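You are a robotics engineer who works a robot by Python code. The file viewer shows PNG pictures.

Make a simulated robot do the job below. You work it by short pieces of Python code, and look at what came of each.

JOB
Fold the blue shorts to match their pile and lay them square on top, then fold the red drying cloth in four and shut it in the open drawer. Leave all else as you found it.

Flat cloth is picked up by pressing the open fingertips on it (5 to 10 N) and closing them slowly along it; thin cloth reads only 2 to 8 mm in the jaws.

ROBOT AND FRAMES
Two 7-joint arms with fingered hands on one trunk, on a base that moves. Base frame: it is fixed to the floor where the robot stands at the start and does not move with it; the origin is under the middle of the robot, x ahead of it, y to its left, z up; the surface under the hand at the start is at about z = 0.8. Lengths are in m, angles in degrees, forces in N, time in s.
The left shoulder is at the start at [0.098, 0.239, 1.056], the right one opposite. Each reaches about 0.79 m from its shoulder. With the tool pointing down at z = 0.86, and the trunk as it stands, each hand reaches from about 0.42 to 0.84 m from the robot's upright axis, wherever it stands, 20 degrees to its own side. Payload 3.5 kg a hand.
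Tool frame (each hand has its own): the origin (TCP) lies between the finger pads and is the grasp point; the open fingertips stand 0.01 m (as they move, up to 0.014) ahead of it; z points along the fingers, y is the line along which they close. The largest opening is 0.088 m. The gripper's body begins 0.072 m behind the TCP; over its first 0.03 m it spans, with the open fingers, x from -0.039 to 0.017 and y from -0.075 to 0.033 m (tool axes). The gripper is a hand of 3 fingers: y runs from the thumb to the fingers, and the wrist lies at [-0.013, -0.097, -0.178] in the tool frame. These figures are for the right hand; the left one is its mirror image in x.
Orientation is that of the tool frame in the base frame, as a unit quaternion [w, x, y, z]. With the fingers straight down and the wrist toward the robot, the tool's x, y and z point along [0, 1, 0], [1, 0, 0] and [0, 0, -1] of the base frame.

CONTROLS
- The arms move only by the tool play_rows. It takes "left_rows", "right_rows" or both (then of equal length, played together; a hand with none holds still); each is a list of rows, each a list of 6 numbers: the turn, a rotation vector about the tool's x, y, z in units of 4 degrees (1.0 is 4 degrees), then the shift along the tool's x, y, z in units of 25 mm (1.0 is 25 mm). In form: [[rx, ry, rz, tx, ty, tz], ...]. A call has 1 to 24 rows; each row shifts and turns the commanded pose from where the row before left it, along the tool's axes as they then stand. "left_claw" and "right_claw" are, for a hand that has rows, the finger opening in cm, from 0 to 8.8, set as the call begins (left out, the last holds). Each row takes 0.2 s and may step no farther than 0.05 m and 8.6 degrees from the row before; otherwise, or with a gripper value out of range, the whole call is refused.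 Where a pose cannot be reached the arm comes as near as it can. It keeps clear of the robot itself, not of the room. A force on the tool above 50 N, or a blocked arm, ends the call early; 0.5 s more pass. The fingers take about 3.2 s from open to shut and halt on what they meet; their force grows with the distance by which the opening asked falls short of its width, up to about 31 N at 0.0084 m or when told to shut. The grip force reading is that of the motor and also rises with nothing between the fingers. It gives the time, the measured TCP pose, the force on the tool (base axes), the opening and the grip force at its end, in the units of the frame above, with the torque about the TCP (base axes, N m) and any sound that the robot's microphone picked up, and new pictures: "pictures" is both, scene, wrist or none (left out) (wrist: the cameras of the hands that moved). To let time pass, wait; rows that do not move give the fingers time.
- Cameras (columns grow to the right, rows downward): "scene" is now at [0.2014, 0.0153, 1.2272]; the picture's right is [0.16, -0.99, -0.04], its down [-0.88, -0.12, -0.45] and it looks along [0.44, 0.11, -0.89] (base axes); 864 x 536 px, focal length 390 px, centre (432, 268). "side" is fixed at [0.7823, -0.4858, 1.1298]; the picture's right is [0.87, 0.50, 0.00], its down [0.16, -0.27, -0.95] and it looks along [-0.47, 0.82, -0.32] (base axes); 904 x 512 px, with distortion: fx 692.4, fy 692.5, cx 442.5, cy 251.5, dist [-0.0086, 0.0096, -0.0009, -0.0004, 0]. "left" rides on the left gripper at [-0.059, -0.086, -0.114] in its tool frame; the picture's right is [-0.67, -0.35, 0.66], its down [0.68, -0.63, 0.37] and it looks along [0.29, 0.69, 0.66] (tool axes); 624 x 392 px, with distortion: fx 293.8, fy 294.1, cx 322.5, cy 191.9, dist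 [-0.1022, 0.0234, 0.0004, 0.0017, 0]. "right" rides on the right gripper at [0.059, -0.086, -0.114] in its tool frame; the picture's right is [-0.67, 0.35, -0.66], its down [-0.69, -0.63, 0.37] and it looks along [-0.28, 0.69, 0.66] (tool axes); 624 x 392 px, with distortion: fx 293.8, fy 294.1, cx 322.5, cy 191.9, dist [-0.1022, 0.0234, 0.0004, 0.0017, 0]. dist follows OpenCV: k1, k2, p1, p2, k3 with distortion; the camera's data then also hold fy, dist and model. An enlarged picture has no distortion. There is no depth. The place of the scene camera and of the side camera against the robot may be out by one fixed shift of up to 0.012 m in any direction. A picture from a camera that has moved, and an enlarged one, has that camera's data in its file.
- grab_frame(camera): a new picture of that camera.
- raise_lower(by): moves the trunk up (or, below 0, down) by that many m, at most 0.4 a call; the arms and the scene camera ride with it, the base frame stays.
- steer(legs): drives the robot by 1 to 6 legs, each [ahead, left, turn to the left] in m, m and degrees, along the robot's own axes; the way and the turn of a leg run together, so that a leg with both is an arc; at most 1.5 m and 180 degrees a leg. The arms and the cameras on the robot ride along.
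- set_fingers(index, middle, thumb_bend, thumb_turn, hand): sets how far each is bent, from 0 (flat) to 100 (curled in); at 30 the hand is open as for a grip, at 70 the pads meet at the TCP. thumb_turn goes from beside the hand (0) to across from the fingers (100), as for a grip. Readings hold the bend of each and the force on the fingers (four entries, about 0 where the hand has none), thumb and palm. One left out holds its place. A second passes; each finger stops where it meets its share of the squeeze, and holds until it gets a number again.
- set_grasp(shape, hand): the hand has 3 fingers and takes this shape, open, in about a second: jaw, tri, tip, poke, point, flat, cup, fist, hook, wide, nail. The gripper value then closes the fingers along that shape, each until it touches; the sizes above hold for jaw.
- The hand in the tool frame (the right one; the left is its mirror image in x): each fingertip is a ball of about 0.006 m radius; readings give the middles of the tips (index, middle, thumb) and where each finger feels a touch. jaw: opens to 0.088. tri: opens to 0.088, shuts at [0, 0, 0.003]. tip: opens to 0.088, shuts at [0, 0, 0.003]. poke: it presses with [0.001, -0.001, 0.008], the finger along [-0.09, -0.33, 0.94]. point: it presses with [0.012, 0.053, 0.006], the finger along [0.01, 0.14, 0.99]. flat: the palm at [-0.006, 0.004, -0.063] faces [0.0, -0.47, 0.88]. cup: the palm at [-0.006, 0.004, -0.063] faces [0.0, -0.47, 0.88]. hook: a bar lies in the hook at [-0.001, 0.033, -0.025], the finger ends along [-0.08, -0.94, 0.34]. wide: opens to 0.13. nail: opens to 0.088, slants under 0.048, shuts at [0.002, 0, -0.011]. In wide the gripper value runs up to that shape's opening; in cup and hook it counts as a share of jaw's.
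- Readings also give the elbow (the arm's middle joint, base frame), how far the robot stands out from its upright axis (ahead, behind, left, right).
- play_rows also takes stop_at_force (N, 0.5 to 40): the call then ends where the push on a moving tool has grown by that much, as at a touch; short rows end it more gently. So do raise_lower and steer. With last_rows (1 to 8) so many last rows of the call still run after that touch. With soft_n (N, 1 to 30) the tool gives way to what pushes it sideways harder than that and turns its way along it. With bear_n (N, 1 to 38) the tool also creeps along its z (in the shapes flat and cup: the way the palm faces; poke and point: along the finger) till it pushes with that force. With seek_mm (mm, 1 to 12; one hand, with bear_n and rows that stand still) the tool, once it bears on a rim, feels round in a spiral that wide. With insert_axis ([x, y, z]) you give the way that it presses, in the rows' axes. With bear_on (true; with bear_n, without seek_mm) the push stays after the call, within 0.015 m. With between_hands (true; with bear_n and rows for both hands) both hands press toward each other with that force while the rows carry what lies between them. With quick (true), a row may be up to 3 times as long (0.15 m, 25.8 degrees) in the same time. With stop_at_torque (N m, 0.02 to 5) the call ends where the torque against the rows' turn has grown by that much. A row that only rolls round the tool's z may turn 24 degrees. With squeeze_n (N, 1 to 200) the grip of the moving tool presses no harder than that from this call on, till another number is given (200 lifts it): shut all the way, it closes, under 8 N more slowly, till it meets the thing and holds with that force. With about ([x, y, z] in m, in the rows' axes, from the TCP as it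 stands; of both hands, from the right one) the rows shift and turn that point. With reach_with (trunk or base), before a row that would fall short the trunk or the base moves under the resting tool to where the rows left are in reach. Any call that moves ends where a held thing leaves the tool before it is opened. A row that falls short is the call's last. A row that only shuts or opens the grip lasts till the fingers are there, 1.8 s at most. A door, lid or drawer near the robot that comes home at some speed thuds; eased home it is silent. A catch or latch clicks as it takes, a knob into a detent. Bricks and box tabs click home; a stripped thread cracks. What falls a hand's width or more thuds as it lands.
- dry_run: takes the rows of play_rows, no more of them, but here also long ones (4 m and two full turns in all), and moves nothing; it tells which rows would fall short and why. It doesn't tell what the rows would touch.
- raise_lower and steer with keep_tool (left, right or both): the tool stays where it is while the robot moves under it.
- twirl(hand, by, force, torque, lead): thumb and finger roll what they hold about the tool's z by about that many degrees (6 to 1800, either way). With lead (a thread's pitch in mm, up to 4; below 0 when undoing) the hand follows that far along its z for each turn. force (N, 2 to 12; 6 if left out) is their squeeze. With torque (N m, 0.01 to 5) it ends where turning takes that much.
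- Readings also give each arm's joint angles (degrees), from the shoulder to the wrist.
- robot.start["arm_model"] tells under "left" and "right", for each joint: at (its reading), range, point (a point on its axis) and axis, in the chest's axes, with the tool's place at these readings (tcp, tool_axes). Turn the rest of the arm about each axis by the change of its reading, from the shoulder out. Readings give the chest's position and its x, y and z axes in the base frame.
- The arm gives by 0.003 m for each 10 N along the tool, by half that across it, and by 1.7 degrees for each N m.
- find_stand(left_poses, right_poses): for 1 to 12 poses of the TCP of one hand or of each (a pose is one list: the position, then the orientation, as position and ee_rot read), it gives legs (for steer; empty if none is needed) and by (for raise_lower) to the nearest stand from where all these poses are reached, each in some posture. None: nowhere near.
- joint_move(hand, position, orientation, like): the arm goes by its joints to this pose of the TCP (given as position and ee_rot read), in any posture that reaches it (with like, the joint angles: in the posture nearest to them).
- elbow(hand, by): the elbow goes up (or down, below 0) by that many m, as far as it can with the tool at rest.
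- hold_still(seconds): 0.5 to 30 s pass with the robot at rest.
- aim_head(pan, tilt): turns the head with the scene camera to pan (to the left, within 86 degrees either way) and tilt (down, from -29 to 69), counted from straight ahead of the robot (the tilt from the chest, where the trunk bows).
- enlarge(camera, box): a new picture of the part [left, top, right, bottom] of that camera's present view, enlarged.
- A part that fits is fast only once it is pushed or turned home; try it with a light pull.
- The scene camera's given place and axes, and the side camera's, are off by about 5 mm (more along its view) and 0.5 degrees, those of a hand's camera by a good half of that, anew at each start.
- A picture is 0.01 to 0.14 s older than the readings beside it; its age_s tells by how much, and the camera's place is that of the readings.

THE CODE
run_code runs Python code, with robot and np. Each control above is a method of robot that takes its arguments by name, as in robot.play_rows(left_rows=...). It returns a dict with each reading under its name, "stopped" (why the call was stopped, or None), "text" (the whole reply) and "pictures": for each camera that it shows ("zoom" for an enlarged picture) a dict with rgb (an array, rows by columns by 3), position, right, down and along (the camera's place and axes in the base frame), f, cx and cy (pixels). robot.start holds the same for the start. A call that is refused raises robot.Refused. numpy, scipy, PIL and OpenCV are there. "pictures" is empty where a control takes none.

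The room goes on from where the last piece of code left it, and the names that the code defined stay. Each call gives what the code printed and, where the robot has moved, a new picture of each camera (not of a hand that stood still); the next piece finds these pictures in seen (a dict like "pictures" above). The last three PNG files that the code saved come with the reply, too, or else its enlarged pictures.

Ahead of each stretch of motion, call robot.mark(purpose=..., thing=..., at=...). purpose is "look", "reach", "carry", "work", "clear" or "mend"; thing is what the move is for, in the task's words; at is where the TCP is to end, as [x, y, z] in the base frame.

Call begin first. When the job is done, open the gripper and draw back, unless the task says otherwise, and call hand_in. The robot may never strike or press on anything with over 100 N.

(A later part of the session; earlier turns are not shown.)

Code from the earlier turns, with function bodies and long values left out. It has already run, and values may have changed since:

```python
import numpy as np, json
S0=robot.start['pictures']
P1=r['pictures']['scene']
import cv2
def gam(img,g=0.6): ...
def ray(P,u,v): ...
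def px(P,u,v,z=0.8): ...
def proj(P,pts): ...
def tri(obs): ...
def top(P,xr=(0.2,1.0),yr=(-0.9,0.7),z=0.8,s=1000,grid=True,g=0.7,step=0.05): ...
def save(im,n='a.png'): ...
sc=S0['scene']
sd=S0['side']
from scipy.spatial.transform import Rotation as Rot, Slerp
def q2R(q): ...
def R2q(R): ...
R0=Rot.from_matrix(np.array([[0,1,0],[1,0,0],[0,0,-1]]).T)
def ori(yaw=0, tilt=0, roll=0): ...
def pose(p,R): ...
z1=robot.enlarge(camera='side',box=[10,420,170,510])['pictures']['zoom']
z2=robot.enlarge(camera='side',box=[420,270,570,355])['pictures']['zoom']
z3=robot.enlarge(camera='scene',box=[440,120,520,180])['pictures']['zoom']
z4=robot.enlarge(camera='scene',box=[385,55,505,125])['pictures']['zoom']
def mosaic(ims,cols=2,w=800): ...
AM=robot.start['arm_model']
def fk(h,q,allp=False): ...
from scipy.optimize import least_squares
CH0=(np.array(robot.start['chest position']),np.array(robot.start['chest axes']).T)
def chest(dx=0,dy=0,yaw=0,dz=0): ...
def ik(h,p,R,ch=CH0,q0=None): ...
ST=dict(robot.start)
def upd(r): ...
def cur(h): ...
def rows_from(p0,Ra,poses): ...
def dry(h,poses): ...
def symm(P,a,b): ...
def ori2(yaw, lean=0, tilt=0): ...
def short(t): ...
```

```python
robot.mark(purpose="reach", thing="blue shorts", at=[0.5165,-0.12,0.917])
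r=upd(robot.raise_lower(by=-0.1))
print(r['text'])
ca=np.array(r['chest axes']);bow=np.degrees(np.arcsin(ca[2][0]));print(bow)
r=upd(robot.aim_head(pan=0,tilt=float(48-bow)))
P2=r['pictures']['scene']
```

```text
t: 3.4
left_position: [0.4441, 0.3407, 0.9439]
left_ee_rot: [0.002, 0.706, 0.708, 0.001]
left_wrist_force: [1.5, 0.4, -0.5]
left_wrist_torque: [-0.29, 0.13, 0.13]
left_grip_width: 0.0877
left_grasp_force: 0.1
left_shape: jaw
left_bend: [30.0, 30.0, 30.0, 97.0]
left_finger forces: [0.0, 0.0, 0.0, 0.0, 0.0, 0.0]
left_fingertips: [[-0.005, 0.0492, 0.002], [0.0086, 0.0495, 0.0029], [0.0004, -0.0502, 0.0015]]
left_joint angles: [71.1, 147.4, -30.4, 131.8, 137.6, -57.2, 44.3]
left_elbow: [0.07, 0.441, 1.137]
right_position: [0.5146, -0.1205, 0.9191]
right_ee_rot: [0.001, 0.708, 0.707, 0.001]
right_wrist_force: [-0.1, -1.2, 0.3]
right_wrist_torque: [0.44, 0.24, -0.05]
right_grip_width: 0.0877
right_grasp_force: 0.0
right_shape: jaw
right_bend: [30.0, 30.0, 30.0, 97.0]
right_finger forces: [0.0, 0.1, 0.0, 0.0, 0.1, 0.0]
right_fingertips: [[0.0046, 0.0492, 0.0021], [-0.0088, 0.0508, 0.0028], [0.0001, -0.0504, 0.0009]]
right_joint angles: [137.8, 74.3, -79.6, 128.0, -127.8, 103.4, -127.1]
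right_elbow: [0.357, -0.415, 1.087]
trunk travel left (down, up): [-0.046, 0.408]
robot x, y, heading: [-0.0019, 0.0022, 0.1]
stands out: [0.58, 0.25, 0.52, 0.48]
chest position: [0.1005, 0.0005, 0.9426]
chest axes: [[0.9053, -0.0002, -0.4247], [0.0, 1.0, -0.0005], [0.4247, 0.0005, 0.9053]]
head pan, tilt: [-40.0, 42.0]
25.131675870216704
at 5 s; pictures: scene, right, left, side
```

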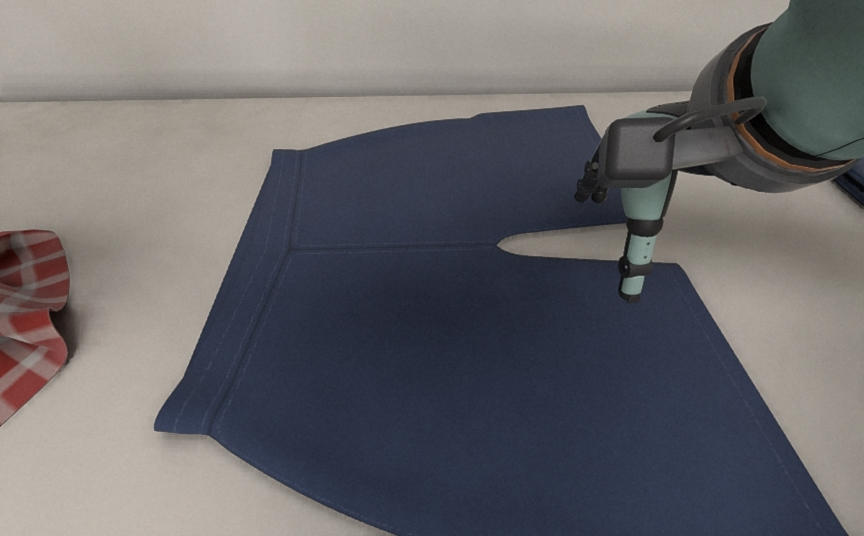

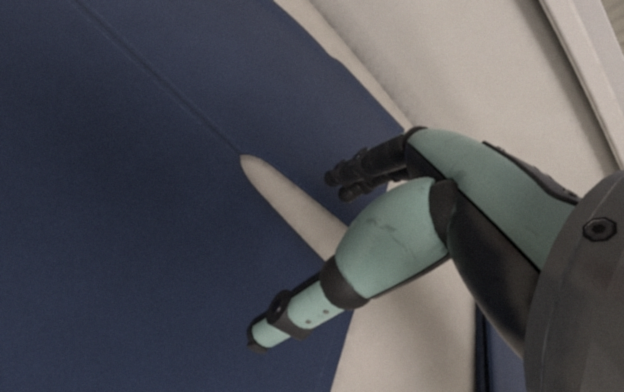

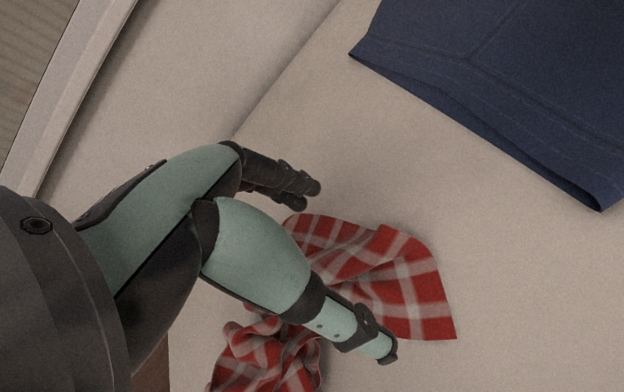

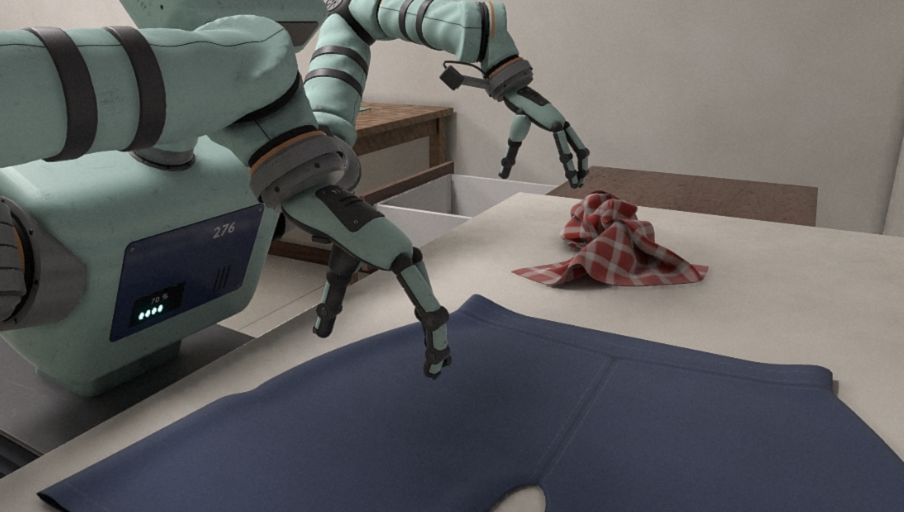

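```python
print(P2['position'],P2['along'])
WL=seen['left'];WR=seen['right']
print('leg foot',px(sc,225,402,0),px(P1,521,353,0),px(sc,766,472,0))
za=robot.enlarge(camera='scene',box=[540,85,640,147])['pictures']['zoom']
zb=robot.enlarge(camera='scene',box=[240,125,340,187])['pictures']['zoom']
zc=robot.enlarge(camera='scene',box=[560,160,800,310])['pictures']['zoom']
def tips(h):
    p,R=cur(h);return p+R.apply(np.array(ST[h+'_fingertips']))
def draw(P,pts,g=0.6,im=None,col=(255,255,0),rad=3):
    im=gam(P['rgb'],g).copy() if im is None else im
    for u,v in proj(P,np.array(pts).reshape(-1,3)):
        if abs(u)<5000 and abs(v)<5000: cv2.circle(im,(int(round(u)),int(round(v))),rad,col,1)
    return im
zd=robot.enlarge(camera='side',box=[290,250,500,390])['pictures']['zoom']
save(np.vstack([np.hstack([gam(za['rgb']),gam(zb['rgb'])]),np.hstack([draw(zc,tips('right')),draw(zd,tips('right'))[:536,:864] if zd['rgb'].shape[0]>=536 else np.pad(draw(zd,tips('right'))[:,:864],((0,536-zd['rgb'].shape[0]),(0,0),(0,0)))])]),'a.png')
print('hem far',tri([(P2,584,105.5),(P1,221.5,84)]),px(P2,584,105.5,0.808))
print('waist far',tri([(P2,274,149.5),(sc,379,48),(WL,348,55),(S0['left'],382,90)]))
print('waist near',tri([(P2,154,429),(sc,323,244),(WL,601,212),(S0['left'],599,246)]))
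print('crotch',tri([(P2,496,245),(sc,552,148),(P1,186,234),(WR,241,155),(S0['right'],203,192)]))
CH1=(np.array(ST['chest position']),np.array(ST['chest axes']).T)
def chest(dx=0,dy=0,yaw=0,C=CH1):
    Rz=Rot.from_euler('z',yaw,degrees=True).as_matrix()
    return (Rz@C[0]+[dx,dy,0],Rz@C[1])
for dx,yaw in ((0.06,0),(0.06,8),(0.05,12),(0.05,15)):
  for y_,l_ in ((0,0),(-20,15),(-30,25)):
    q,e,a=ik('right',[0.945,-0.23,0.812],ori2(y_,l_),chest(dx,0,yaw),ST['right_joint angles'])
    print(dx,yaw,y_,l_,q.round(0),round(e,1),round(a,1))
  q,e,a=ik('left',[0.81,0.195,0.812],ori2(0,0),chest(dx,0,yaw),ST['left_joint angles']);print('  L',q.round(0),round(e,1),round(a,1))
```

```text
[3.1950e-01 3.0000e-04 1.1073e+00] [ 0.6665 -0.0024 -0.7455]
leg foot [0.26538883 0.72053484 0.        ] [ 3.20411105e-01 -8.46125888e-01 -2.22044605e-16] [ 0.32322842 -0.83191341  0.        ]
hem far (array([ 0.95310982, -0.25498384,  0.80340707]), [np.float64(0.0008437406443451567), np.float64(0.0008437406443453612)]) [ 0.94520275 -0.25123071  0.808     ]
waist far (array([0.82962217, 0.23110276, 0.79114035]), [np.float64(0.0051700117676787526), np.float64(0.0045564974127188), np.float64(0.0035110446477821223), np.float64(0.006908997199113728)])
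waist near (array([0.4199393 , 0.21326658, 0.80139403]), [np.float64(0.007070602895493036), np.float64(0.007210543938938907), np.float64(0.006939892477382176), np.float64(0.007195725148578821)])
crotch (array([ 0.61446736, -0.0688228 ,  0.81421903]), [np.float64(0.0001159294464938869), np.float64(0.001576111288589585), np.float64(0.007404642307645702), np.float64(0.004325100816753156), np.float64(0.004807882659897876)])
0.06 0 0 0 [ 120.   39. -105.   29.  -90.   51. -170.] 22.4 7.7
0.06 0 -20 15 [ 115.   32.  -76.   11. -109.   59. -165.] 13.4 3.2
0.06 0 -30 25 [ 114.   32.  -69.   11. -114.   56. -151.] 4.0 0.9
  L [-63. 145.  90.  86.  87. -54.  68.] 47.8 10.4
0.06 8 0 0 [ 120.   54. -107.   38.  -90.   53. -170.] 11.3 4.7
0.06 8 -20 15 [ 110.   50.  -72.   28. -116.   65. -160.] 0.0 0.0
0.06 8 -30 25 [ 106.   58.  -72.   43. -120.   60. -135.] 0.0 0.0
  L [-63. 145.  90.  93.  78. -42.  70.] 103.9 18.7
0.05 12 0 0 [ 120.   60. -108.   40.  -90.   52. -170.] 11.0 4.7
0.05 12 -20 15 [ 108.   57.  -72.   31. -115.   65. -160.] 0.0 0.0
0.05 12 -30 25 [ 104.   64.  -72.   45. -118.   59. -135.] 0.0 0.0
  L [-63. 145.  90.  96.  73. -37.  71.] 141.9 22.6
0.05 15 0 0 [ 120.   65. -109.   44.  -90.   52. -170.] 8.9 4.0
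0.05 15 -20 15 [ 105.   65.  -73.   39. -115.   64. -156.] 0.0 0.0
0.05 15 -30 25 [ 102.   70.  -73.   50. -117.   58. -133.] 0.0 0.0
  L [-62. 145.  90.  99.  70. -34.  72.] 166.3 24.7
at 5 s; pictures: a.png
```

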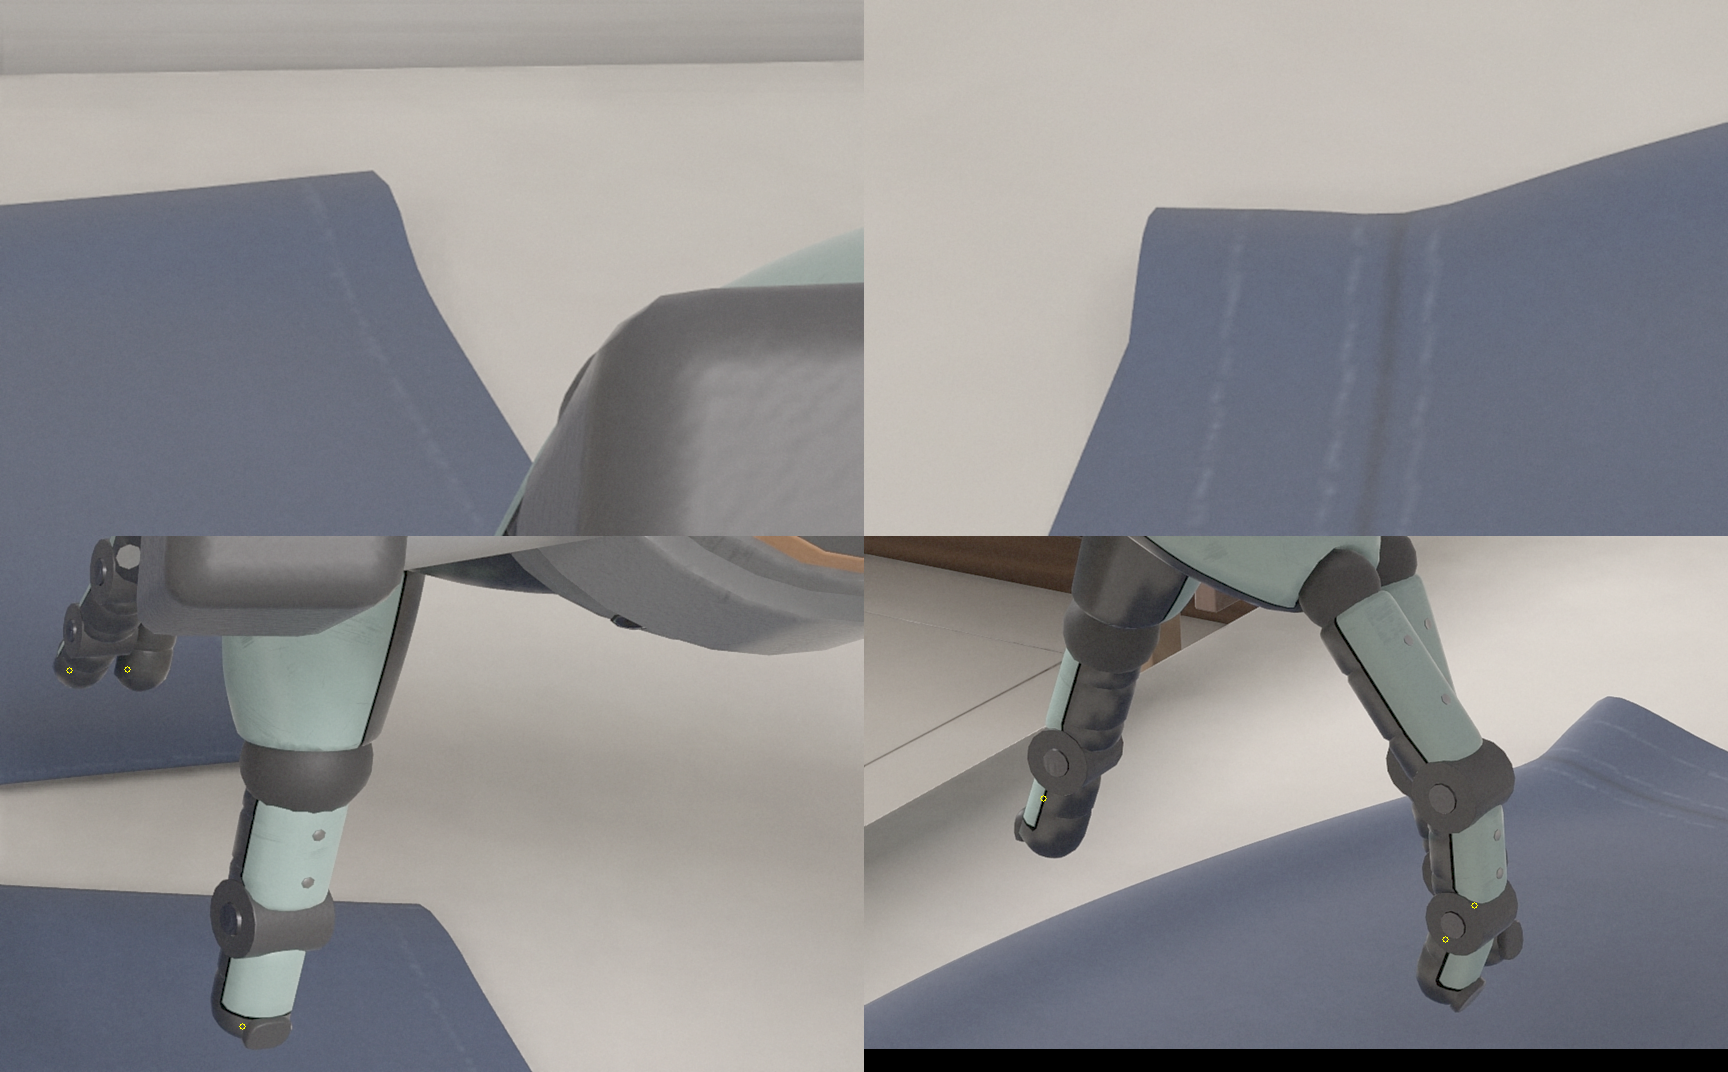

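```python
def tips_of(S,h):
    return np.array(S[h+'_position'])+q2R(S[h+'_ee_rot']).apply(np.array(S[h+'_fingertips']))
CAL={c:np.zeros(6) for c in('scene','side','left','right')};SH=np.zeros(3)
def corr(P,c,cal=None,sh=None):
    cal=CAL[c] if cal is None else cal; sh=SH if sh is None else sh
    M=np.array([P['right'],P['down'],P['along']]).T
    M2=M@Rot.from_rotvec(cal[3:]).as_matrix()
    Q=dict(P);Q['position']=np.array(P['position'])+M@cal[:3]+(sh if c in('scene','side') else 0)
    Q['right'],Q['down'],Q['along']=M2.T
    return Q
tr=tips('right');tl_=tips('left');tr0=tips_of(robot.start,'right');tl0=tips_of(robot.start,'left')
sd2=seen['side']
ANCH=[(zc,'scene',(78,129),tr[0]),(zc,'scene',(141,129),tr[1]),(zc,'scene',(253,481),tr[2]),
 (zd,'side',(192,294),tr[2]),(zd,'side',(581,442),tr[1]),
 (sd2,'side',(505,174),tl_[2]),(sd,'side',(506,98),tl0[2]),(sd,'side',(315,202),tr0[2]),
 (sc,'scene',(682,107),tr0[2]),(sc,'scene',(70,94),tl0[2]),(P1,'scene',(239,164),tr0[2]),
 (WR,'right',(260,340),tr[2]),(WR,'right',(333,179),tr[0]),(WR,'right',(346,193),tr[1]),
 (WL,'left',(383,351),tl_[2]),(WL,'left',(313,188),tl_[0]),(WL,'left',(299,204),tl_[1])]
TR={'hemfar':[(za,'scene',(375,171)),(P1,'scene',(221.5,84))],
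 'waistfar':[(zb,'scene',(290,208)),(sc,'scene',(379,48)),(WL,'left',(348,55)),(S0['left'],'left',(382,90))],
 'waistnear':[(P2,'scene',(154,429)),(sc,'scene',(323,244)),(WL,'left',(601,212)),(S0['left'],'left',(599,246)),(sd,'side',(475,294))],
 'crotch':[(P2,'scene',(496,245)),(sc,'scene',(552,148)),(P1,'scene',(186,234)),(WR,'right',(241,155)),(S0['right'],'right',(203,192)),(sd,'side',(540,485))],
 'hemnear':[(sc,'scene',(745,387)),(P1,'scene',(444,329)),(sd,'side',(37,493))],
 'innear':[(sc,'scene',(696,176)),(P1,'scene',(326,199)),(P2,'scene',(679,264))],
 'redc':[(sc,'scene',(226,240)),(sd,'side',(512,272)),(WL,'left',(456,339)),(S0['left'],'left',(488,339))],
 'T':[(sc,'scene',(396,137)),(P2,'scene',(291,248)),(S0['left'],'left',(495,110)),(S0['right'],'right',(38,48)),(sd,'side',(614,358))]}
names=list(TR);cams=['scene','side','left','right']
def bundle():
    global SH
    x0=np.r_[np.zeros(27),np.concatenate([tri([(P,*uv) for P,c,uv in TR[n]])[0] for n in names])]
    def f(x):
        cal={c:x[3+6*i:9+6*i] for i,c in enumerate(cams)};res=[x[:3]/0.007]
        for c in cams:
            k=1 if c in('scene','side') else 0.6
            res+=[cal[c][:3]/(0.004*k),cal[c][3:]/(0.007*k)]
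        for P,c,uv,p in ANCH:
            Q=corr(P,c,cal[c],x[:3]);d=np.linalg.norm(p-Q['position']);res.append((proj(Q,p)-uv)*d/P['f']/0.0015)
        for i,n in enumerate(names):
            p=x[27+3*i:30+3*i]
            for P,c,uv in TR[n]:
                Q=corr(P,c,cal[c],x[:3]);d=np.linalg.norm(p-Q['position']);res.append((proj(Q,p)-uv)*d/P['f']/0.002)
        return np.concatenate(res)
    s=least_squares(f,x0,loss='soft_l1');x=s.x
    SH=x[:3].copy()
    for i,c in enumerate(cams): CAL[c]=x[3+6*i:9+6*i].copy()
    print('rms',np.sqrt((s.fun**2).mean()),SH.round(4),{c:CAL[c].round(4) for c in cams})
    return {n:x[27+3*i:30+3*i].round(4) for i,n in enumerate(names)}
PT=bundle();print(PT)
rng=np.random.default_rng(0)
def iks(h,p,R,ch,n=12):
    lo,hi=np.array(AM[h]['range']).T;out=[]
    for i in range(n):
        q,e,a=ik(h,p,R,ch,rng.uniform(lo,hi)); out.append((e+a*3,q,e,a))
    out.sort(key=lambda t:t[0]);return out
for o in iks('right',[0.94,-0.23,0.812],ori2(0,0),chest(0.07,0,5))[:6]: print('R',o[1].round(0),round(o[2],1),round(o[3],1))
for o in iks('left',[0.81,0.195,0.812],ori2(0,0),chest(0.07,0,5))[:6]: print('L',o[1].round(0),round(o[2],1),round(o[3],1))
```

```text
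rms 0.5373275361381565 [-0.0031  0.0033  0.0061] {'scene': array([-0.002 ,  0.0032, -0.0023, -0.0034, -0.0027, -0.0032]), 'side': array([ 0.0009, -0.0017, -0.0011, -0.0043, -0.0036, -0.0006]), 'left': array([-0.0019, -0.005 ,  0.0003,  0.0023, -0.0029, -0.0023]), 'right': array([ 0.0013,  0.0013,  0.0016, -0.0007, -0.0007, -0.0019])}
{'hemfar': array([ 0.9318, -0.2401,  0.8152]), 'waistfar': array([0.8091, 0.2325, 0.8084]), 'waistnear': array([0.4169, 0.2155, 0.8126]), 'crotch': array([ 0.6229, -0.0667,  0.803 ]), 'hemnear': array([ 0.3131, -0.2675,  0.8098]), 'innear': array([ 0.5945, -0.2598,  0.8026]), 'redc': array([0.4085, 0.3506, 0.8012]), 'T': array([0.6115, 0.1605, 0.8063])}
R [118.  27. 104.  11. -65. -67.   9.] 1.9 0.5
R [117.  38. -94.  11. -90.  64. 166.] 1.9 0.5
R [ 113.   37.  -57.   11. -128.   69.  165.] 2.0 0.5
R [112.  36. -41.  11.  75. -71.  22.] 2.0 0.5
R [ 121.   36. -145.   11.  -37.   60.  163.] 2.0 0.5
R [ 111.   35.  -27.   11. -157.   72.  162.] 2.0 0.5
L [  98.   44.  -46.   73. -158.   95. -170.] 0.0 0.0
L [  87.   19.   -4.   72.   53. -117.   54.] 0.0 0.0
L [  88.   21.   -6.   72.   56. -116.   56.] 0.0 0.0
L [ 96.  -7.  39.  73. 116. 112. 130.] 0.0 0.0
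L [  88.   11.    8.   72.   42. -119.   47.] 0.0 0.0
L [ 91.   1.  23.  72. 127. 117. 136.] 0.0 0.0
at 5 s; pictures: none, as the robot has not moved
```

```python
from scipy.interpolate import PchipInterpolator
def path(h,wps,n,ease=True,tk=None,start=None):
    p0,Ra=cur(h) if start is None else start
    Ps=np.array([p0]+[np.array(w[0],float) for w in wps]);Rs=[Ra]
    for w in wps: Rs.append(Rs[-1] if w[1] is None else w[1])
    if tk is None:
        d=[max(np.linalg.norm(Ps[i+1]-Ps[i]),(Rs[i].inv()*Rs[i+1]).magnitude()*0.25,1e-4) for i in range(len(wps))]
        tk=np.r_[0,np.cumsum(d)]
    tk=np.array(tk,float)/tk[-1]
    s=np.arange(1,n+1)/n
    if ease: s=0.5*s+0.5*(3*s**2-2*s**3)
    s=np.clip(s,0,1)
    pp=PchipInterpolator(tk,Ps)(s);rr=Slerp(tk,Rot.concatenate(Rs))(s)
    return [(pp[i],rr[i]) for i in range(n)]
def mkrows(L=None,R=None,n=None,v=0.035,w=7.0,tk=None,ease=True):
    hs={h:W for h,W in(('left',L),('right',R)) if W is not None}
    k=n or 2
    while True:
        rows={h:rows_from(*cur(h),path(h,W,k,ease,tk)) for h,W in hs.items()}
        A=np.concatenate([np.array(r) for r in rows.values()])
        if np.linalg.norm(A[:,3:],axis=1).max()*0.025<=v and np.linalg.norm(A[:,:3],axis=1).max()*4<=w: return rows
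        k+=1
def show(r=None,hs=('left','right')):
    r=ST if r is None else r
    print('t',r.get('t'),'stopped',r.get('stopped'),'base',r.get('robot x, y, heading'))
    for h in hs:
        if h+'_position' in r:
            print(' ',h,r[h+'_position'],'F',r[h+'_wrist_force'],'w',r[h+'_grip_width'],'g',r[h+'_grasp_force'],'ff',r[h+'_finger forces'],'q',r[h+'_joint angles'])
    if 'text' in r:
        known=('t:','left_','right_','trunk','robot x','stands','chest','head')
        for l in r['text'].split('\n'):
            if not l.startswith(known) or 'touch' in l: print('  *',l)
def check(L=None,R=None,**kw):
    rows=mkrows(L,R,**kw);n=len(list(rows.values())[0])
    if n>24: rows=mkrows(L,R,n=24,v=1,w=90,tk=kw.get('tk'))
    t=robot.dry_run(**{h+'_rows':x for h,x in rows.items()})['text']
    print(n,'rows:',' | '.join(l for l in t.split('\n') if 'fingertips' not in l));return 'fall short' not in t
def move(L=None,R=None,lc=None,rc=None,n=None,v=0.035,w=7.0,tk=None,ease=True,quiet=False,**kw):
    rows=mkrows(L,R,n,v,w,tk,ease);N=len(list(rows.values())[0])
    nc=(N+23)//24;cuts=np.linspace(0,N,nc+1).round().astype(int)
    for i in range(nc):
        a={h+'_rows':x[cuts[i]:cuts[i+1]] for h,x in rows.items()}
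        if i==0:
            if lc is not None:a['left_claw']=lc
            if rc is not None:a['right_claw']=rc
        r=upd(robot.play_rows(**a,**kw))
        if r['stopped']: break
    if not quiet: show(r,list(rows))
    return r
robot.mark(purpose="reach", thing="blue shorts", at=[0.935,-0.228,0.85])
r=upd(robot.steer(legs=[[0.05,0,10]]));show(r);print(r['chest position'])
RR=ori2(-20,15);RL=ori2(2,0)
check(R=[([0.86,-0.22,0.90],RR),([0.937,-0.228,0.845],RR),([0.937,-0.228,0.812],RR)])
check(L=[([0.72,0.24,0.92],RL),([0.809,0.208,0.845],RL),([0.809,0.208,0.812],RL)])
```

```text
t 6.5 stopped None base [0.0467, 0.0058, 10.1]
  left [0.4263, 0.4188, 0.9422] F [0.8, 1.1, 0.0] w 0.0877 g 0.2 ff [0.0, 0.0, 0.0, 0.0, 0.0, 0.0] q [70.8, 147.3, -30.4, 131.8, 137.4, -57.1, 44.4]
  right [0.5768, -0.0225, 0.9176] F [0.2, 0.0, 0.0] w 0.0877 g 0.1 ff [0.0, 0.1, 0.1, 0.1, 0.0, 0.1] q [137.7, 74.3, -79.6, 128.1, -127.9, 103.3, -126.9]
[0.1478, 0.023, 0.9425]
17 rows: every row is in reach
18 rows: every row is in reach
at 7 s; pictures: scene, right, left, side
```

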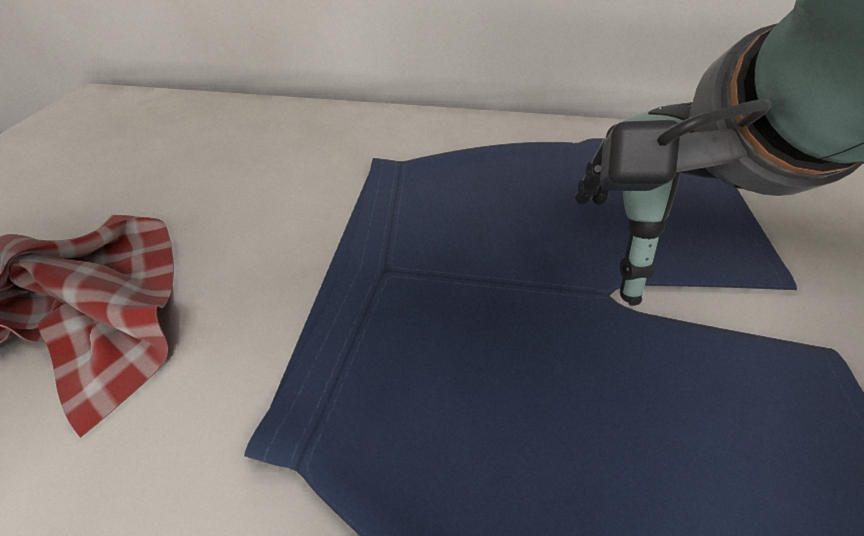

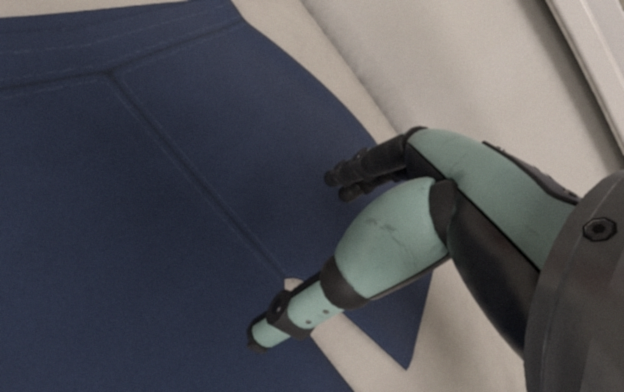

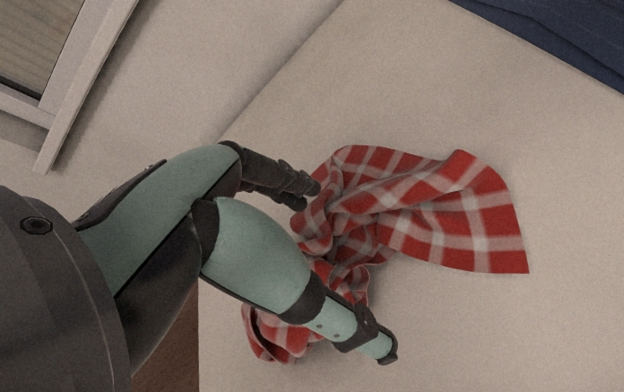

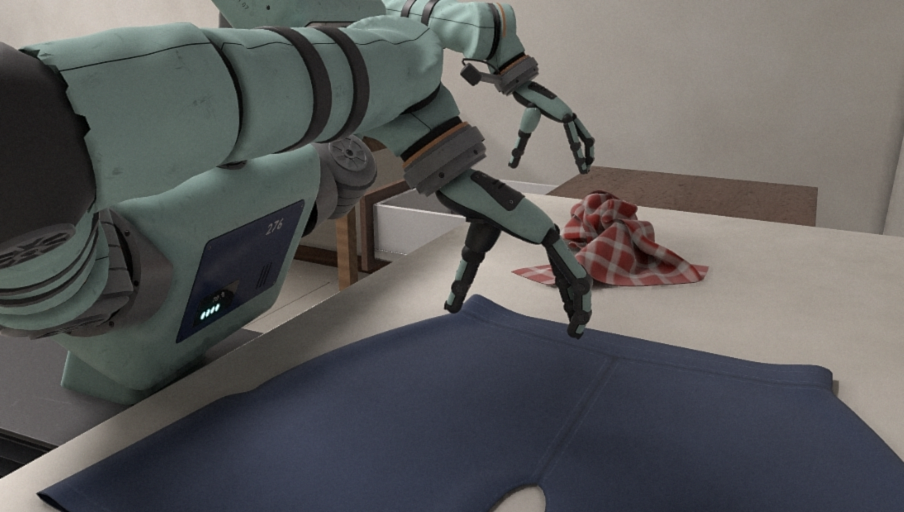

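```python
robot.mark(purpose="reach", thing="blue shorts", at=[0.937,-0.228,0.84])
r=move(L=[([0.72,0.24,0.92],RL),([0.809,0.208,0.84],RL)],R=[([0.86,-0.21,0.90],RR),([0.937,-0.228,0.84],RR)],lc=5.0,rc=5.0)
print(r['left_fingertips'],r['right_fingertips'],r['left_elbow'],r['right_elbow'],r['chest position'])
print(tips('left'),tips('right'))
```

```text
t 11.7 stopped None base [0.0467, 0.0058, 10.1]
  left [0.8084, 0.2075, 0.8407] F [1.5, -0.3, 0.3] w 0.051 g 0.1 ff [0.0, 0.0, 0.0, 0.1, 0.0, 0.0] q [106.2, 30.3, -40.8, 55.5, 75.3, -95.9, 59.8]
  right [0.9402, -0.2293, 0.8394] F [1.0, -0.5, 1.3] w 0.0497 g 0.1 ff [0.1, 0.0, 0.0, 0.1, 0.0, 0.1] q [112.9, 55.9, -76.7, 30.5, -111.9, 66.7, -161.1]
  * left joints allow a turn about the tool's z of: [50.0, -50.0]
  * right joints allow a turn about the tool's z of: [10.0, -10.0]
[[-0.0045, 0.0309, 0.0044], [0.0099, 0.0316, 0.0035], [-0.0007, -0.0316, 0.0024]] [[0.0056, 0.0311, 0.0032], [-0.0087, 0.0309, 0.0028], [-0.0003, -0.0302, 0.003]] [0.46, 0.333, 0.927] [0.538, -0.274, 0.982] [0.1504, 0.0222, 0.9426]
[[0.83944723 0.20405144 0.83638762]
 [0.8396556  0.21846686 0.8372889 ]
 [0.77684887 0.20572813 0.83821068]] [[ 0.97156724 -0.23400071  0.83772381]
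 [ 0.96664614 -0.24700381  0.83434857]
 [ 0.91196365 -0.21855977  0.8364869 ]]
at 12 s; pictures: scene, right, left, side
```

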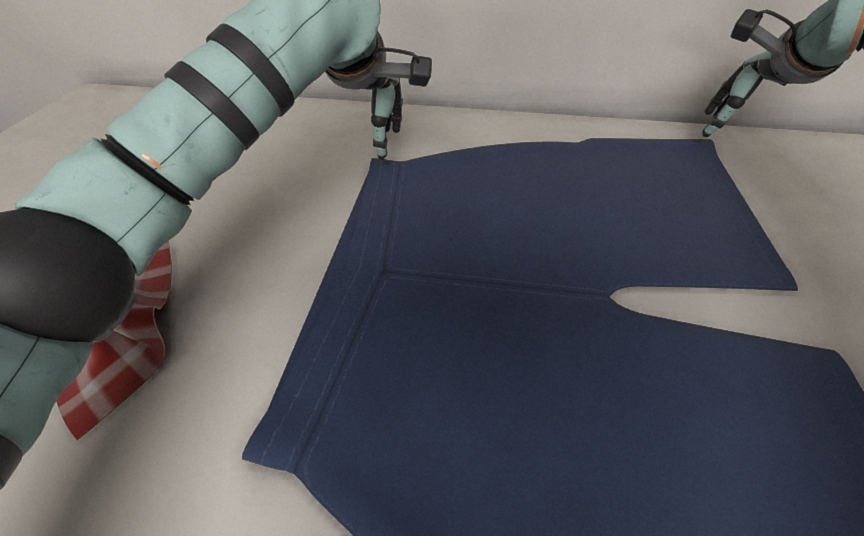

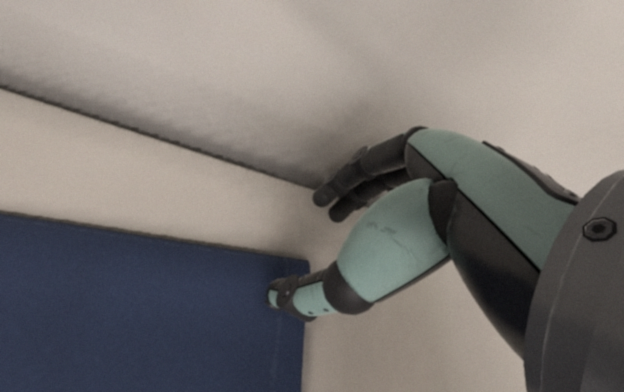

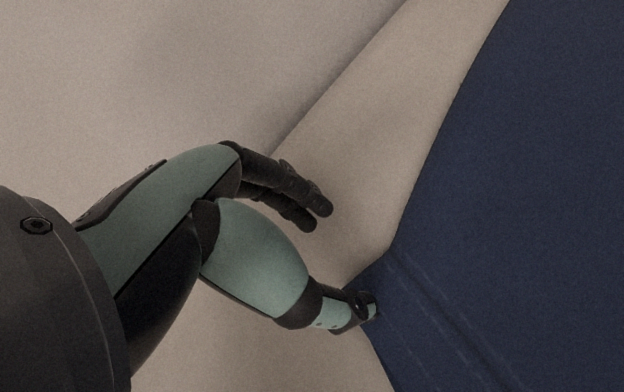

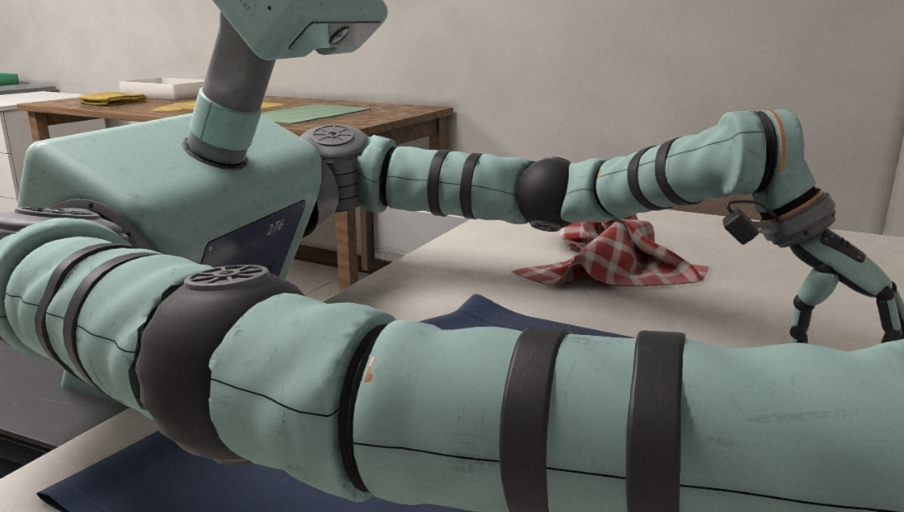

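```python
P3=seen['scene'];WL3=seen['left'];WR3=seen['right']
TR['hemfar']+=[(WR3,'right',(308,261)),(P3,'scene',(712,139.5))]
TR['waistfar']+=[(WL3,'left',(342,288)),(P3,'scene',(372,158))]
TR['crotch']+=[(P3,'scene',(611,296))]
TR['infar']=[(P3,'scene',(797,290)),(sc,'scene',(686,138)),(P1,'scene',(300,172))];names=list(TR)
ANCH+=[(P3,'scene',(707,131),tips('right')[2]),(P3,'scene',(382,153),tips('left')[2]),(WR3,'right',(321,197),tips('right')[0]),(WR3,'right',(337,214),tips('right')[1]),(WL3,'left',(325,209),tips('left')[0]),(WL3,'left',(309,225),tips('left')[1])]
PT=bundle();print(PT)
a=top(corr(WR3,'right'),xr=(0.85,1.02),yr=(-0.3,-0.12),z=0.81,s=4000,step=0.02,g=0.5)
b=top(corr(WL3,'left'),xr=(0.72,0.89),yr=(0.1,0.28),z=0.81,s=4000,step=0.02,g=0.5)
save(np.hstack([b[:679,:719],a[:679,:719]]))
```

```text
rms 0.5412780454033252 [-0.0036  0.0035  0.006 ] {'scene': array([-0.0021,  0.0026, -0.0022, -0.0041, -0.002 , -0.0024]), 'side': array([ 0.0009, -0.0015, -0.0013, -0.0041, -0.0034,  0.    ]), 'left': array([-0.0022, -0.0046,  0.0003,  0.0028, -0.0021, -0.002 ]), 'right': array([ 0.0012,  0.0016,  0.0014, -0.0008, -0.0005, -0.002 ])}
{'hemfar': array([ 0.9435, -0.2447,  0.809 ]), 'waistfar': array([0.8093, 0.2321, 0.8078]), 'waistnear': array([0.4167, 0.2157, 0.8127]), 'crotch': array([ 0.6223, -0.067 ,  0.8032]), 'hemnear': array([ 0.3126, -0.2673,  0.8099]), 'innear': array([ 0.5948, -0.2605,  0.8016]), 'redc': array([0.4084, 0.3508, 0.8011]), 'T': array([0.6113, 0.1604, 0.8062]), 'infar': array([ 0.665 , -0.2551,  0.8023])}
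at 12 s; pictures: a.png
```

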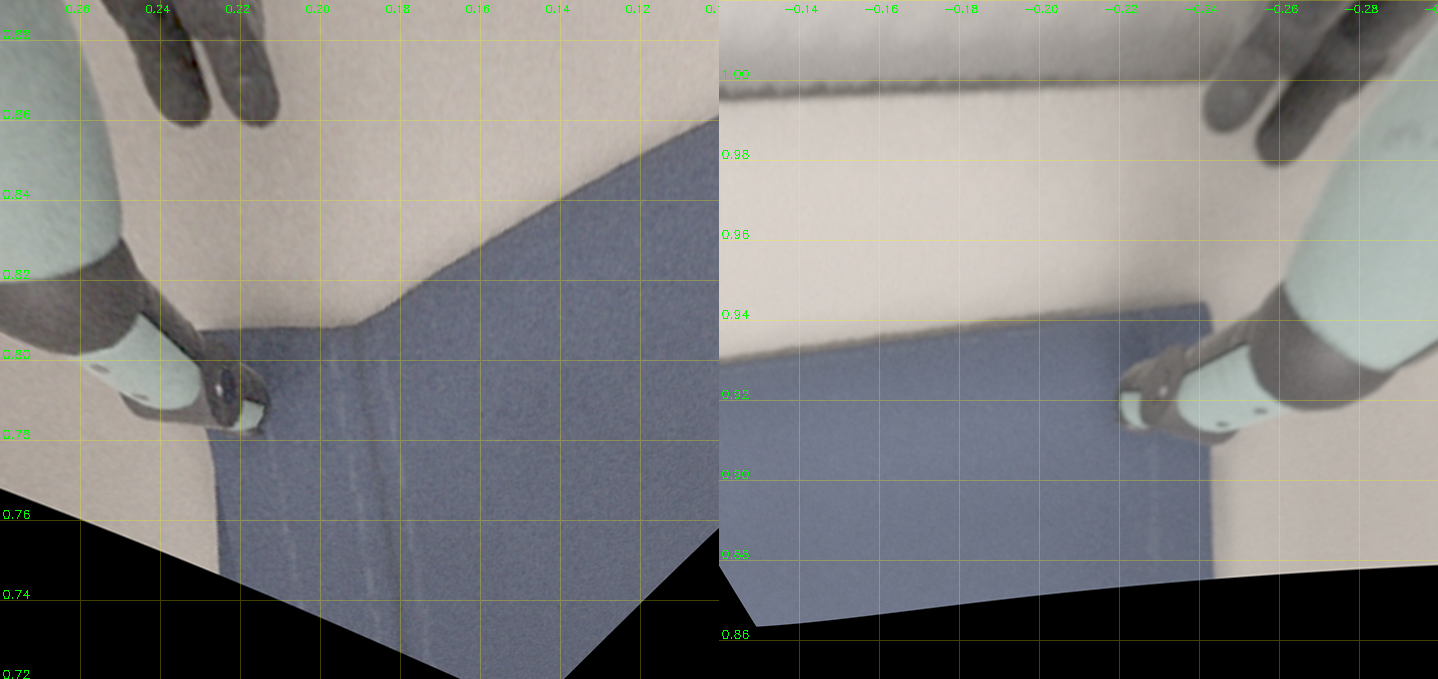

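```python
robot.mark(purpose="reach", thing="blue shorts", at=[0.937,-0.224,0.81])
r=move(L=[([0.808,0.205,0.818],RL)],R=[([0.937,-0.226,0.818],RR)],n=3,quiet=True)
Z=[[0]*6]
r=upd(robot.play_rows(left_rows=Z*6,right_rows=Z*6,bear_n=6));show(r)
print(tips('left'),tips('right'))
```

```text
t 14.3 stopped None base [0.0467, 0.0058, 10.1]
  left [0.8076, 0.2057, 0.813] F [0.3, 0.6, 2.0] w 0.051 g 0.0 ff [0.0, 0.0, 0.0, 0.1, 0.1, 0.0] q [103.2, 30.0, -41.5, 56.9, 73.0, -93.2, 59.9]
  right [0.937, -0.2251, 0.8131] F [1.1, -1.2, 4.6] w 0.0499 g 0.1 ff [0.0, 3.3, 0.1, 0.1, 0.1, 0.1] q [109.9, 57.7, -77.2, 36.6, -113.3, 63.5, -155.2]
  * right_touch: [-, [-0.0134, 0.0307, 0.0102], -]
  * left joints allow a turn about the tool's z of: [50.0, -50.0]
  * right joints allow a turn about the tool's z of: [20.0, -10.0]
[[0.83863492 0.20225123 0.8086    ]
 [0.83884583 0.21666669 0.8095    ]
 [0.77604196 0.20392801 0.8106    ]] [[ 0.96836894 -0.2298179   0.81150591]
 [ 0.96345104 -0.24285096  0.80824346]
 [ 0.90715441 -0.21384993  0.80983094]]
at 14 s; pictures: scene, right, left, side
```

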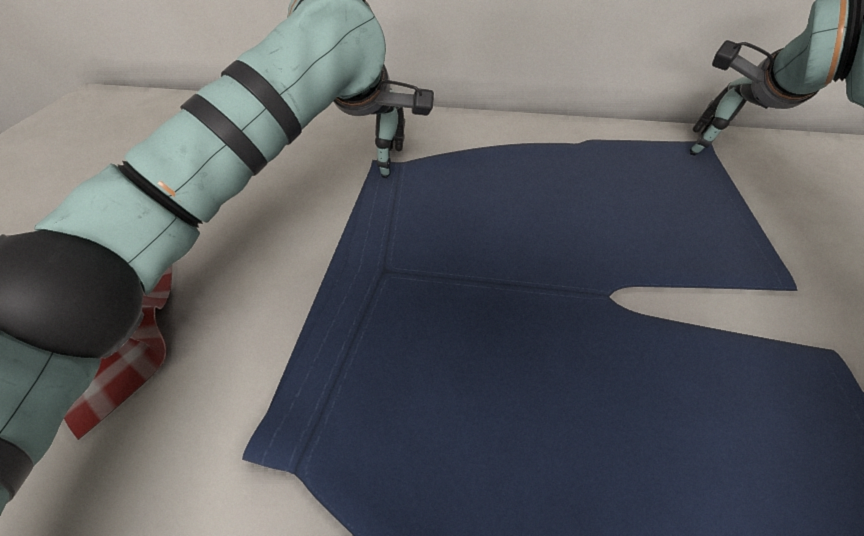

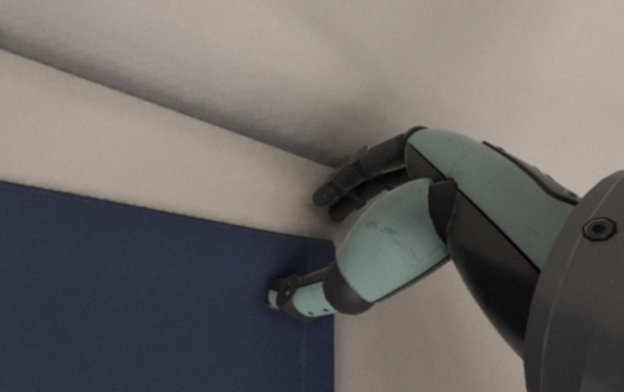

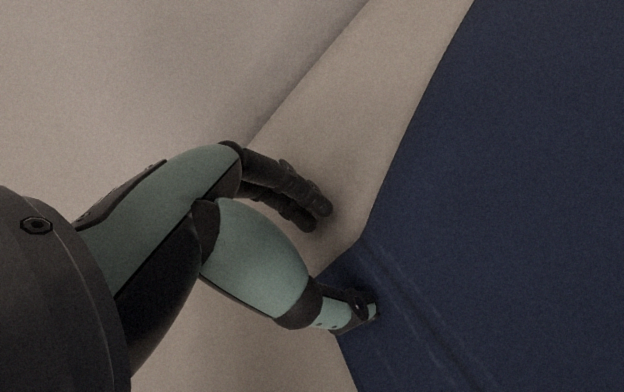

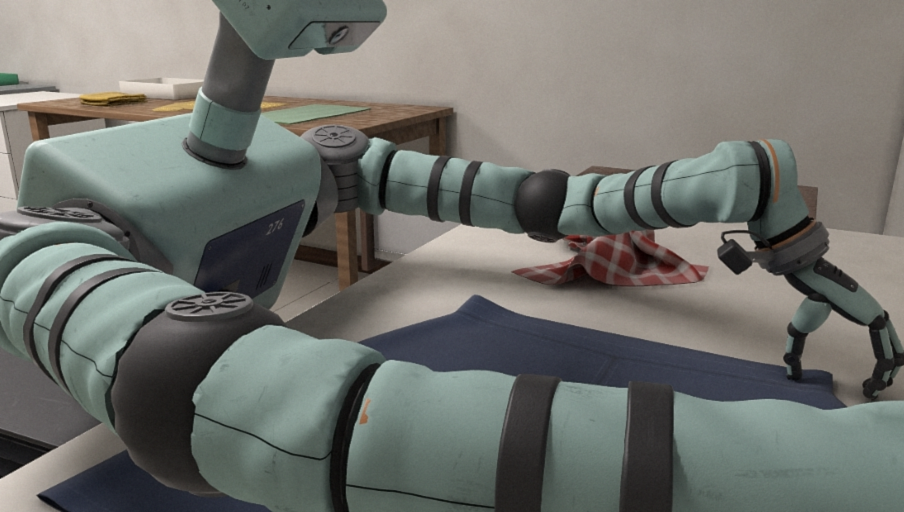

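```python
robot.mark(purpose="reach", thing="blue shorts", at=[0.914,-0.216,0.81])
r=upd(robot.play_rows(left_rows=Z*4,right_rows=Z*4,bear_n=7));show(r)
rows=[[0,0,0,0,-0.1,0]]*9+Z*3
r=upd(robot.play_rows(left_rows=rows,right_rows=rows,left_claw=0,right_claw=0,bear_n=6));show(r)
print(r['left_fingertips'],r['right_fingertips'])
def zooms(hs=('left','right'),g=0.55):
    B={'left':[250,170,430,330],'right':[210,160,390,320]}
    ims=[gam(robot.enlarge(camera=h,box=B[h])['pictures']['zoom']['rgb'],g) for h in hs]
    save(np.hstack(ims),'z.png')
zooms()
```

```text
t 15.6 stopped None base [0.0467, 0.0058, 10.1]
  left [0.8064, 0.2055, 0.8115] F [1.4, 0.1, 7.9] w 0.0498 g 0.0 ff [0.0, 0.1, 0.1, 0.0, 0.0, 0.1] q [103.1, 29.8, -41.5, 56.5, 73.0, -93.1, 59.7]
  right [0.9363, -0.2245, 0.8133] F [2.3, -0.7, 7.7] w 0.0491 g 0.1 ff [0.0, 6.6, 0.1, 0.1, 0.0, 0.0] q [109.7, 57.7, -77.2, 36.9, -113.5, 63.1, -154.7]
  * right_touch: [-, [-0.0128, 0.0307, 0.0101], -]
  * left joints allow a turn about the tool's z of: [50.0, -50.0]
  * right joints allow a turn about the tool's z of: [20.0, -10.0]
t 18.5 stopped None base [0.0467, 0.0058, 10.1]
  left [0.7842, 0.204, 0.8132] F [0.7, -1.1, 6.7] w 0.0 g 31.0 ff [0.1, 0.1, 0.1, 0.0, 0.0, 0.0] q [100.3, 32.9, -41.1, 66.2, 75.1, -98.4, 65.9]
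  right [0.9145, -0.2167, 0.8143] F [4.3, -1.7, 8.1] w 0.0 g 0.0 ff [0.0, 5.8, 0.1, 0.0, 0.0, 0.0] q [109.3, 64.4, -78.8, 51.7, -117.4, 64.1, -145.0]
  * right_touch: [-, [-0.0131, 0.0076, 0.0111], -]
  * left joints allow a turn about the tool's z of: [60.0, -60.0]
  * right joints allow a turn about the tool's z of: [30.0, -20.0]
[[-0.0048, 0.0015, 0.0028], [0.0091, -0.0015, 0.0025], [-0.0006, -0.0118, 0.0031]] [[0.0067, -0.0004, 0.0034], [-0.0089, 0.0104, 0.0034], [0.0001, -0.0057, 0.004]]
at 18 s; pictures: scene, right, left, side, z.png
```

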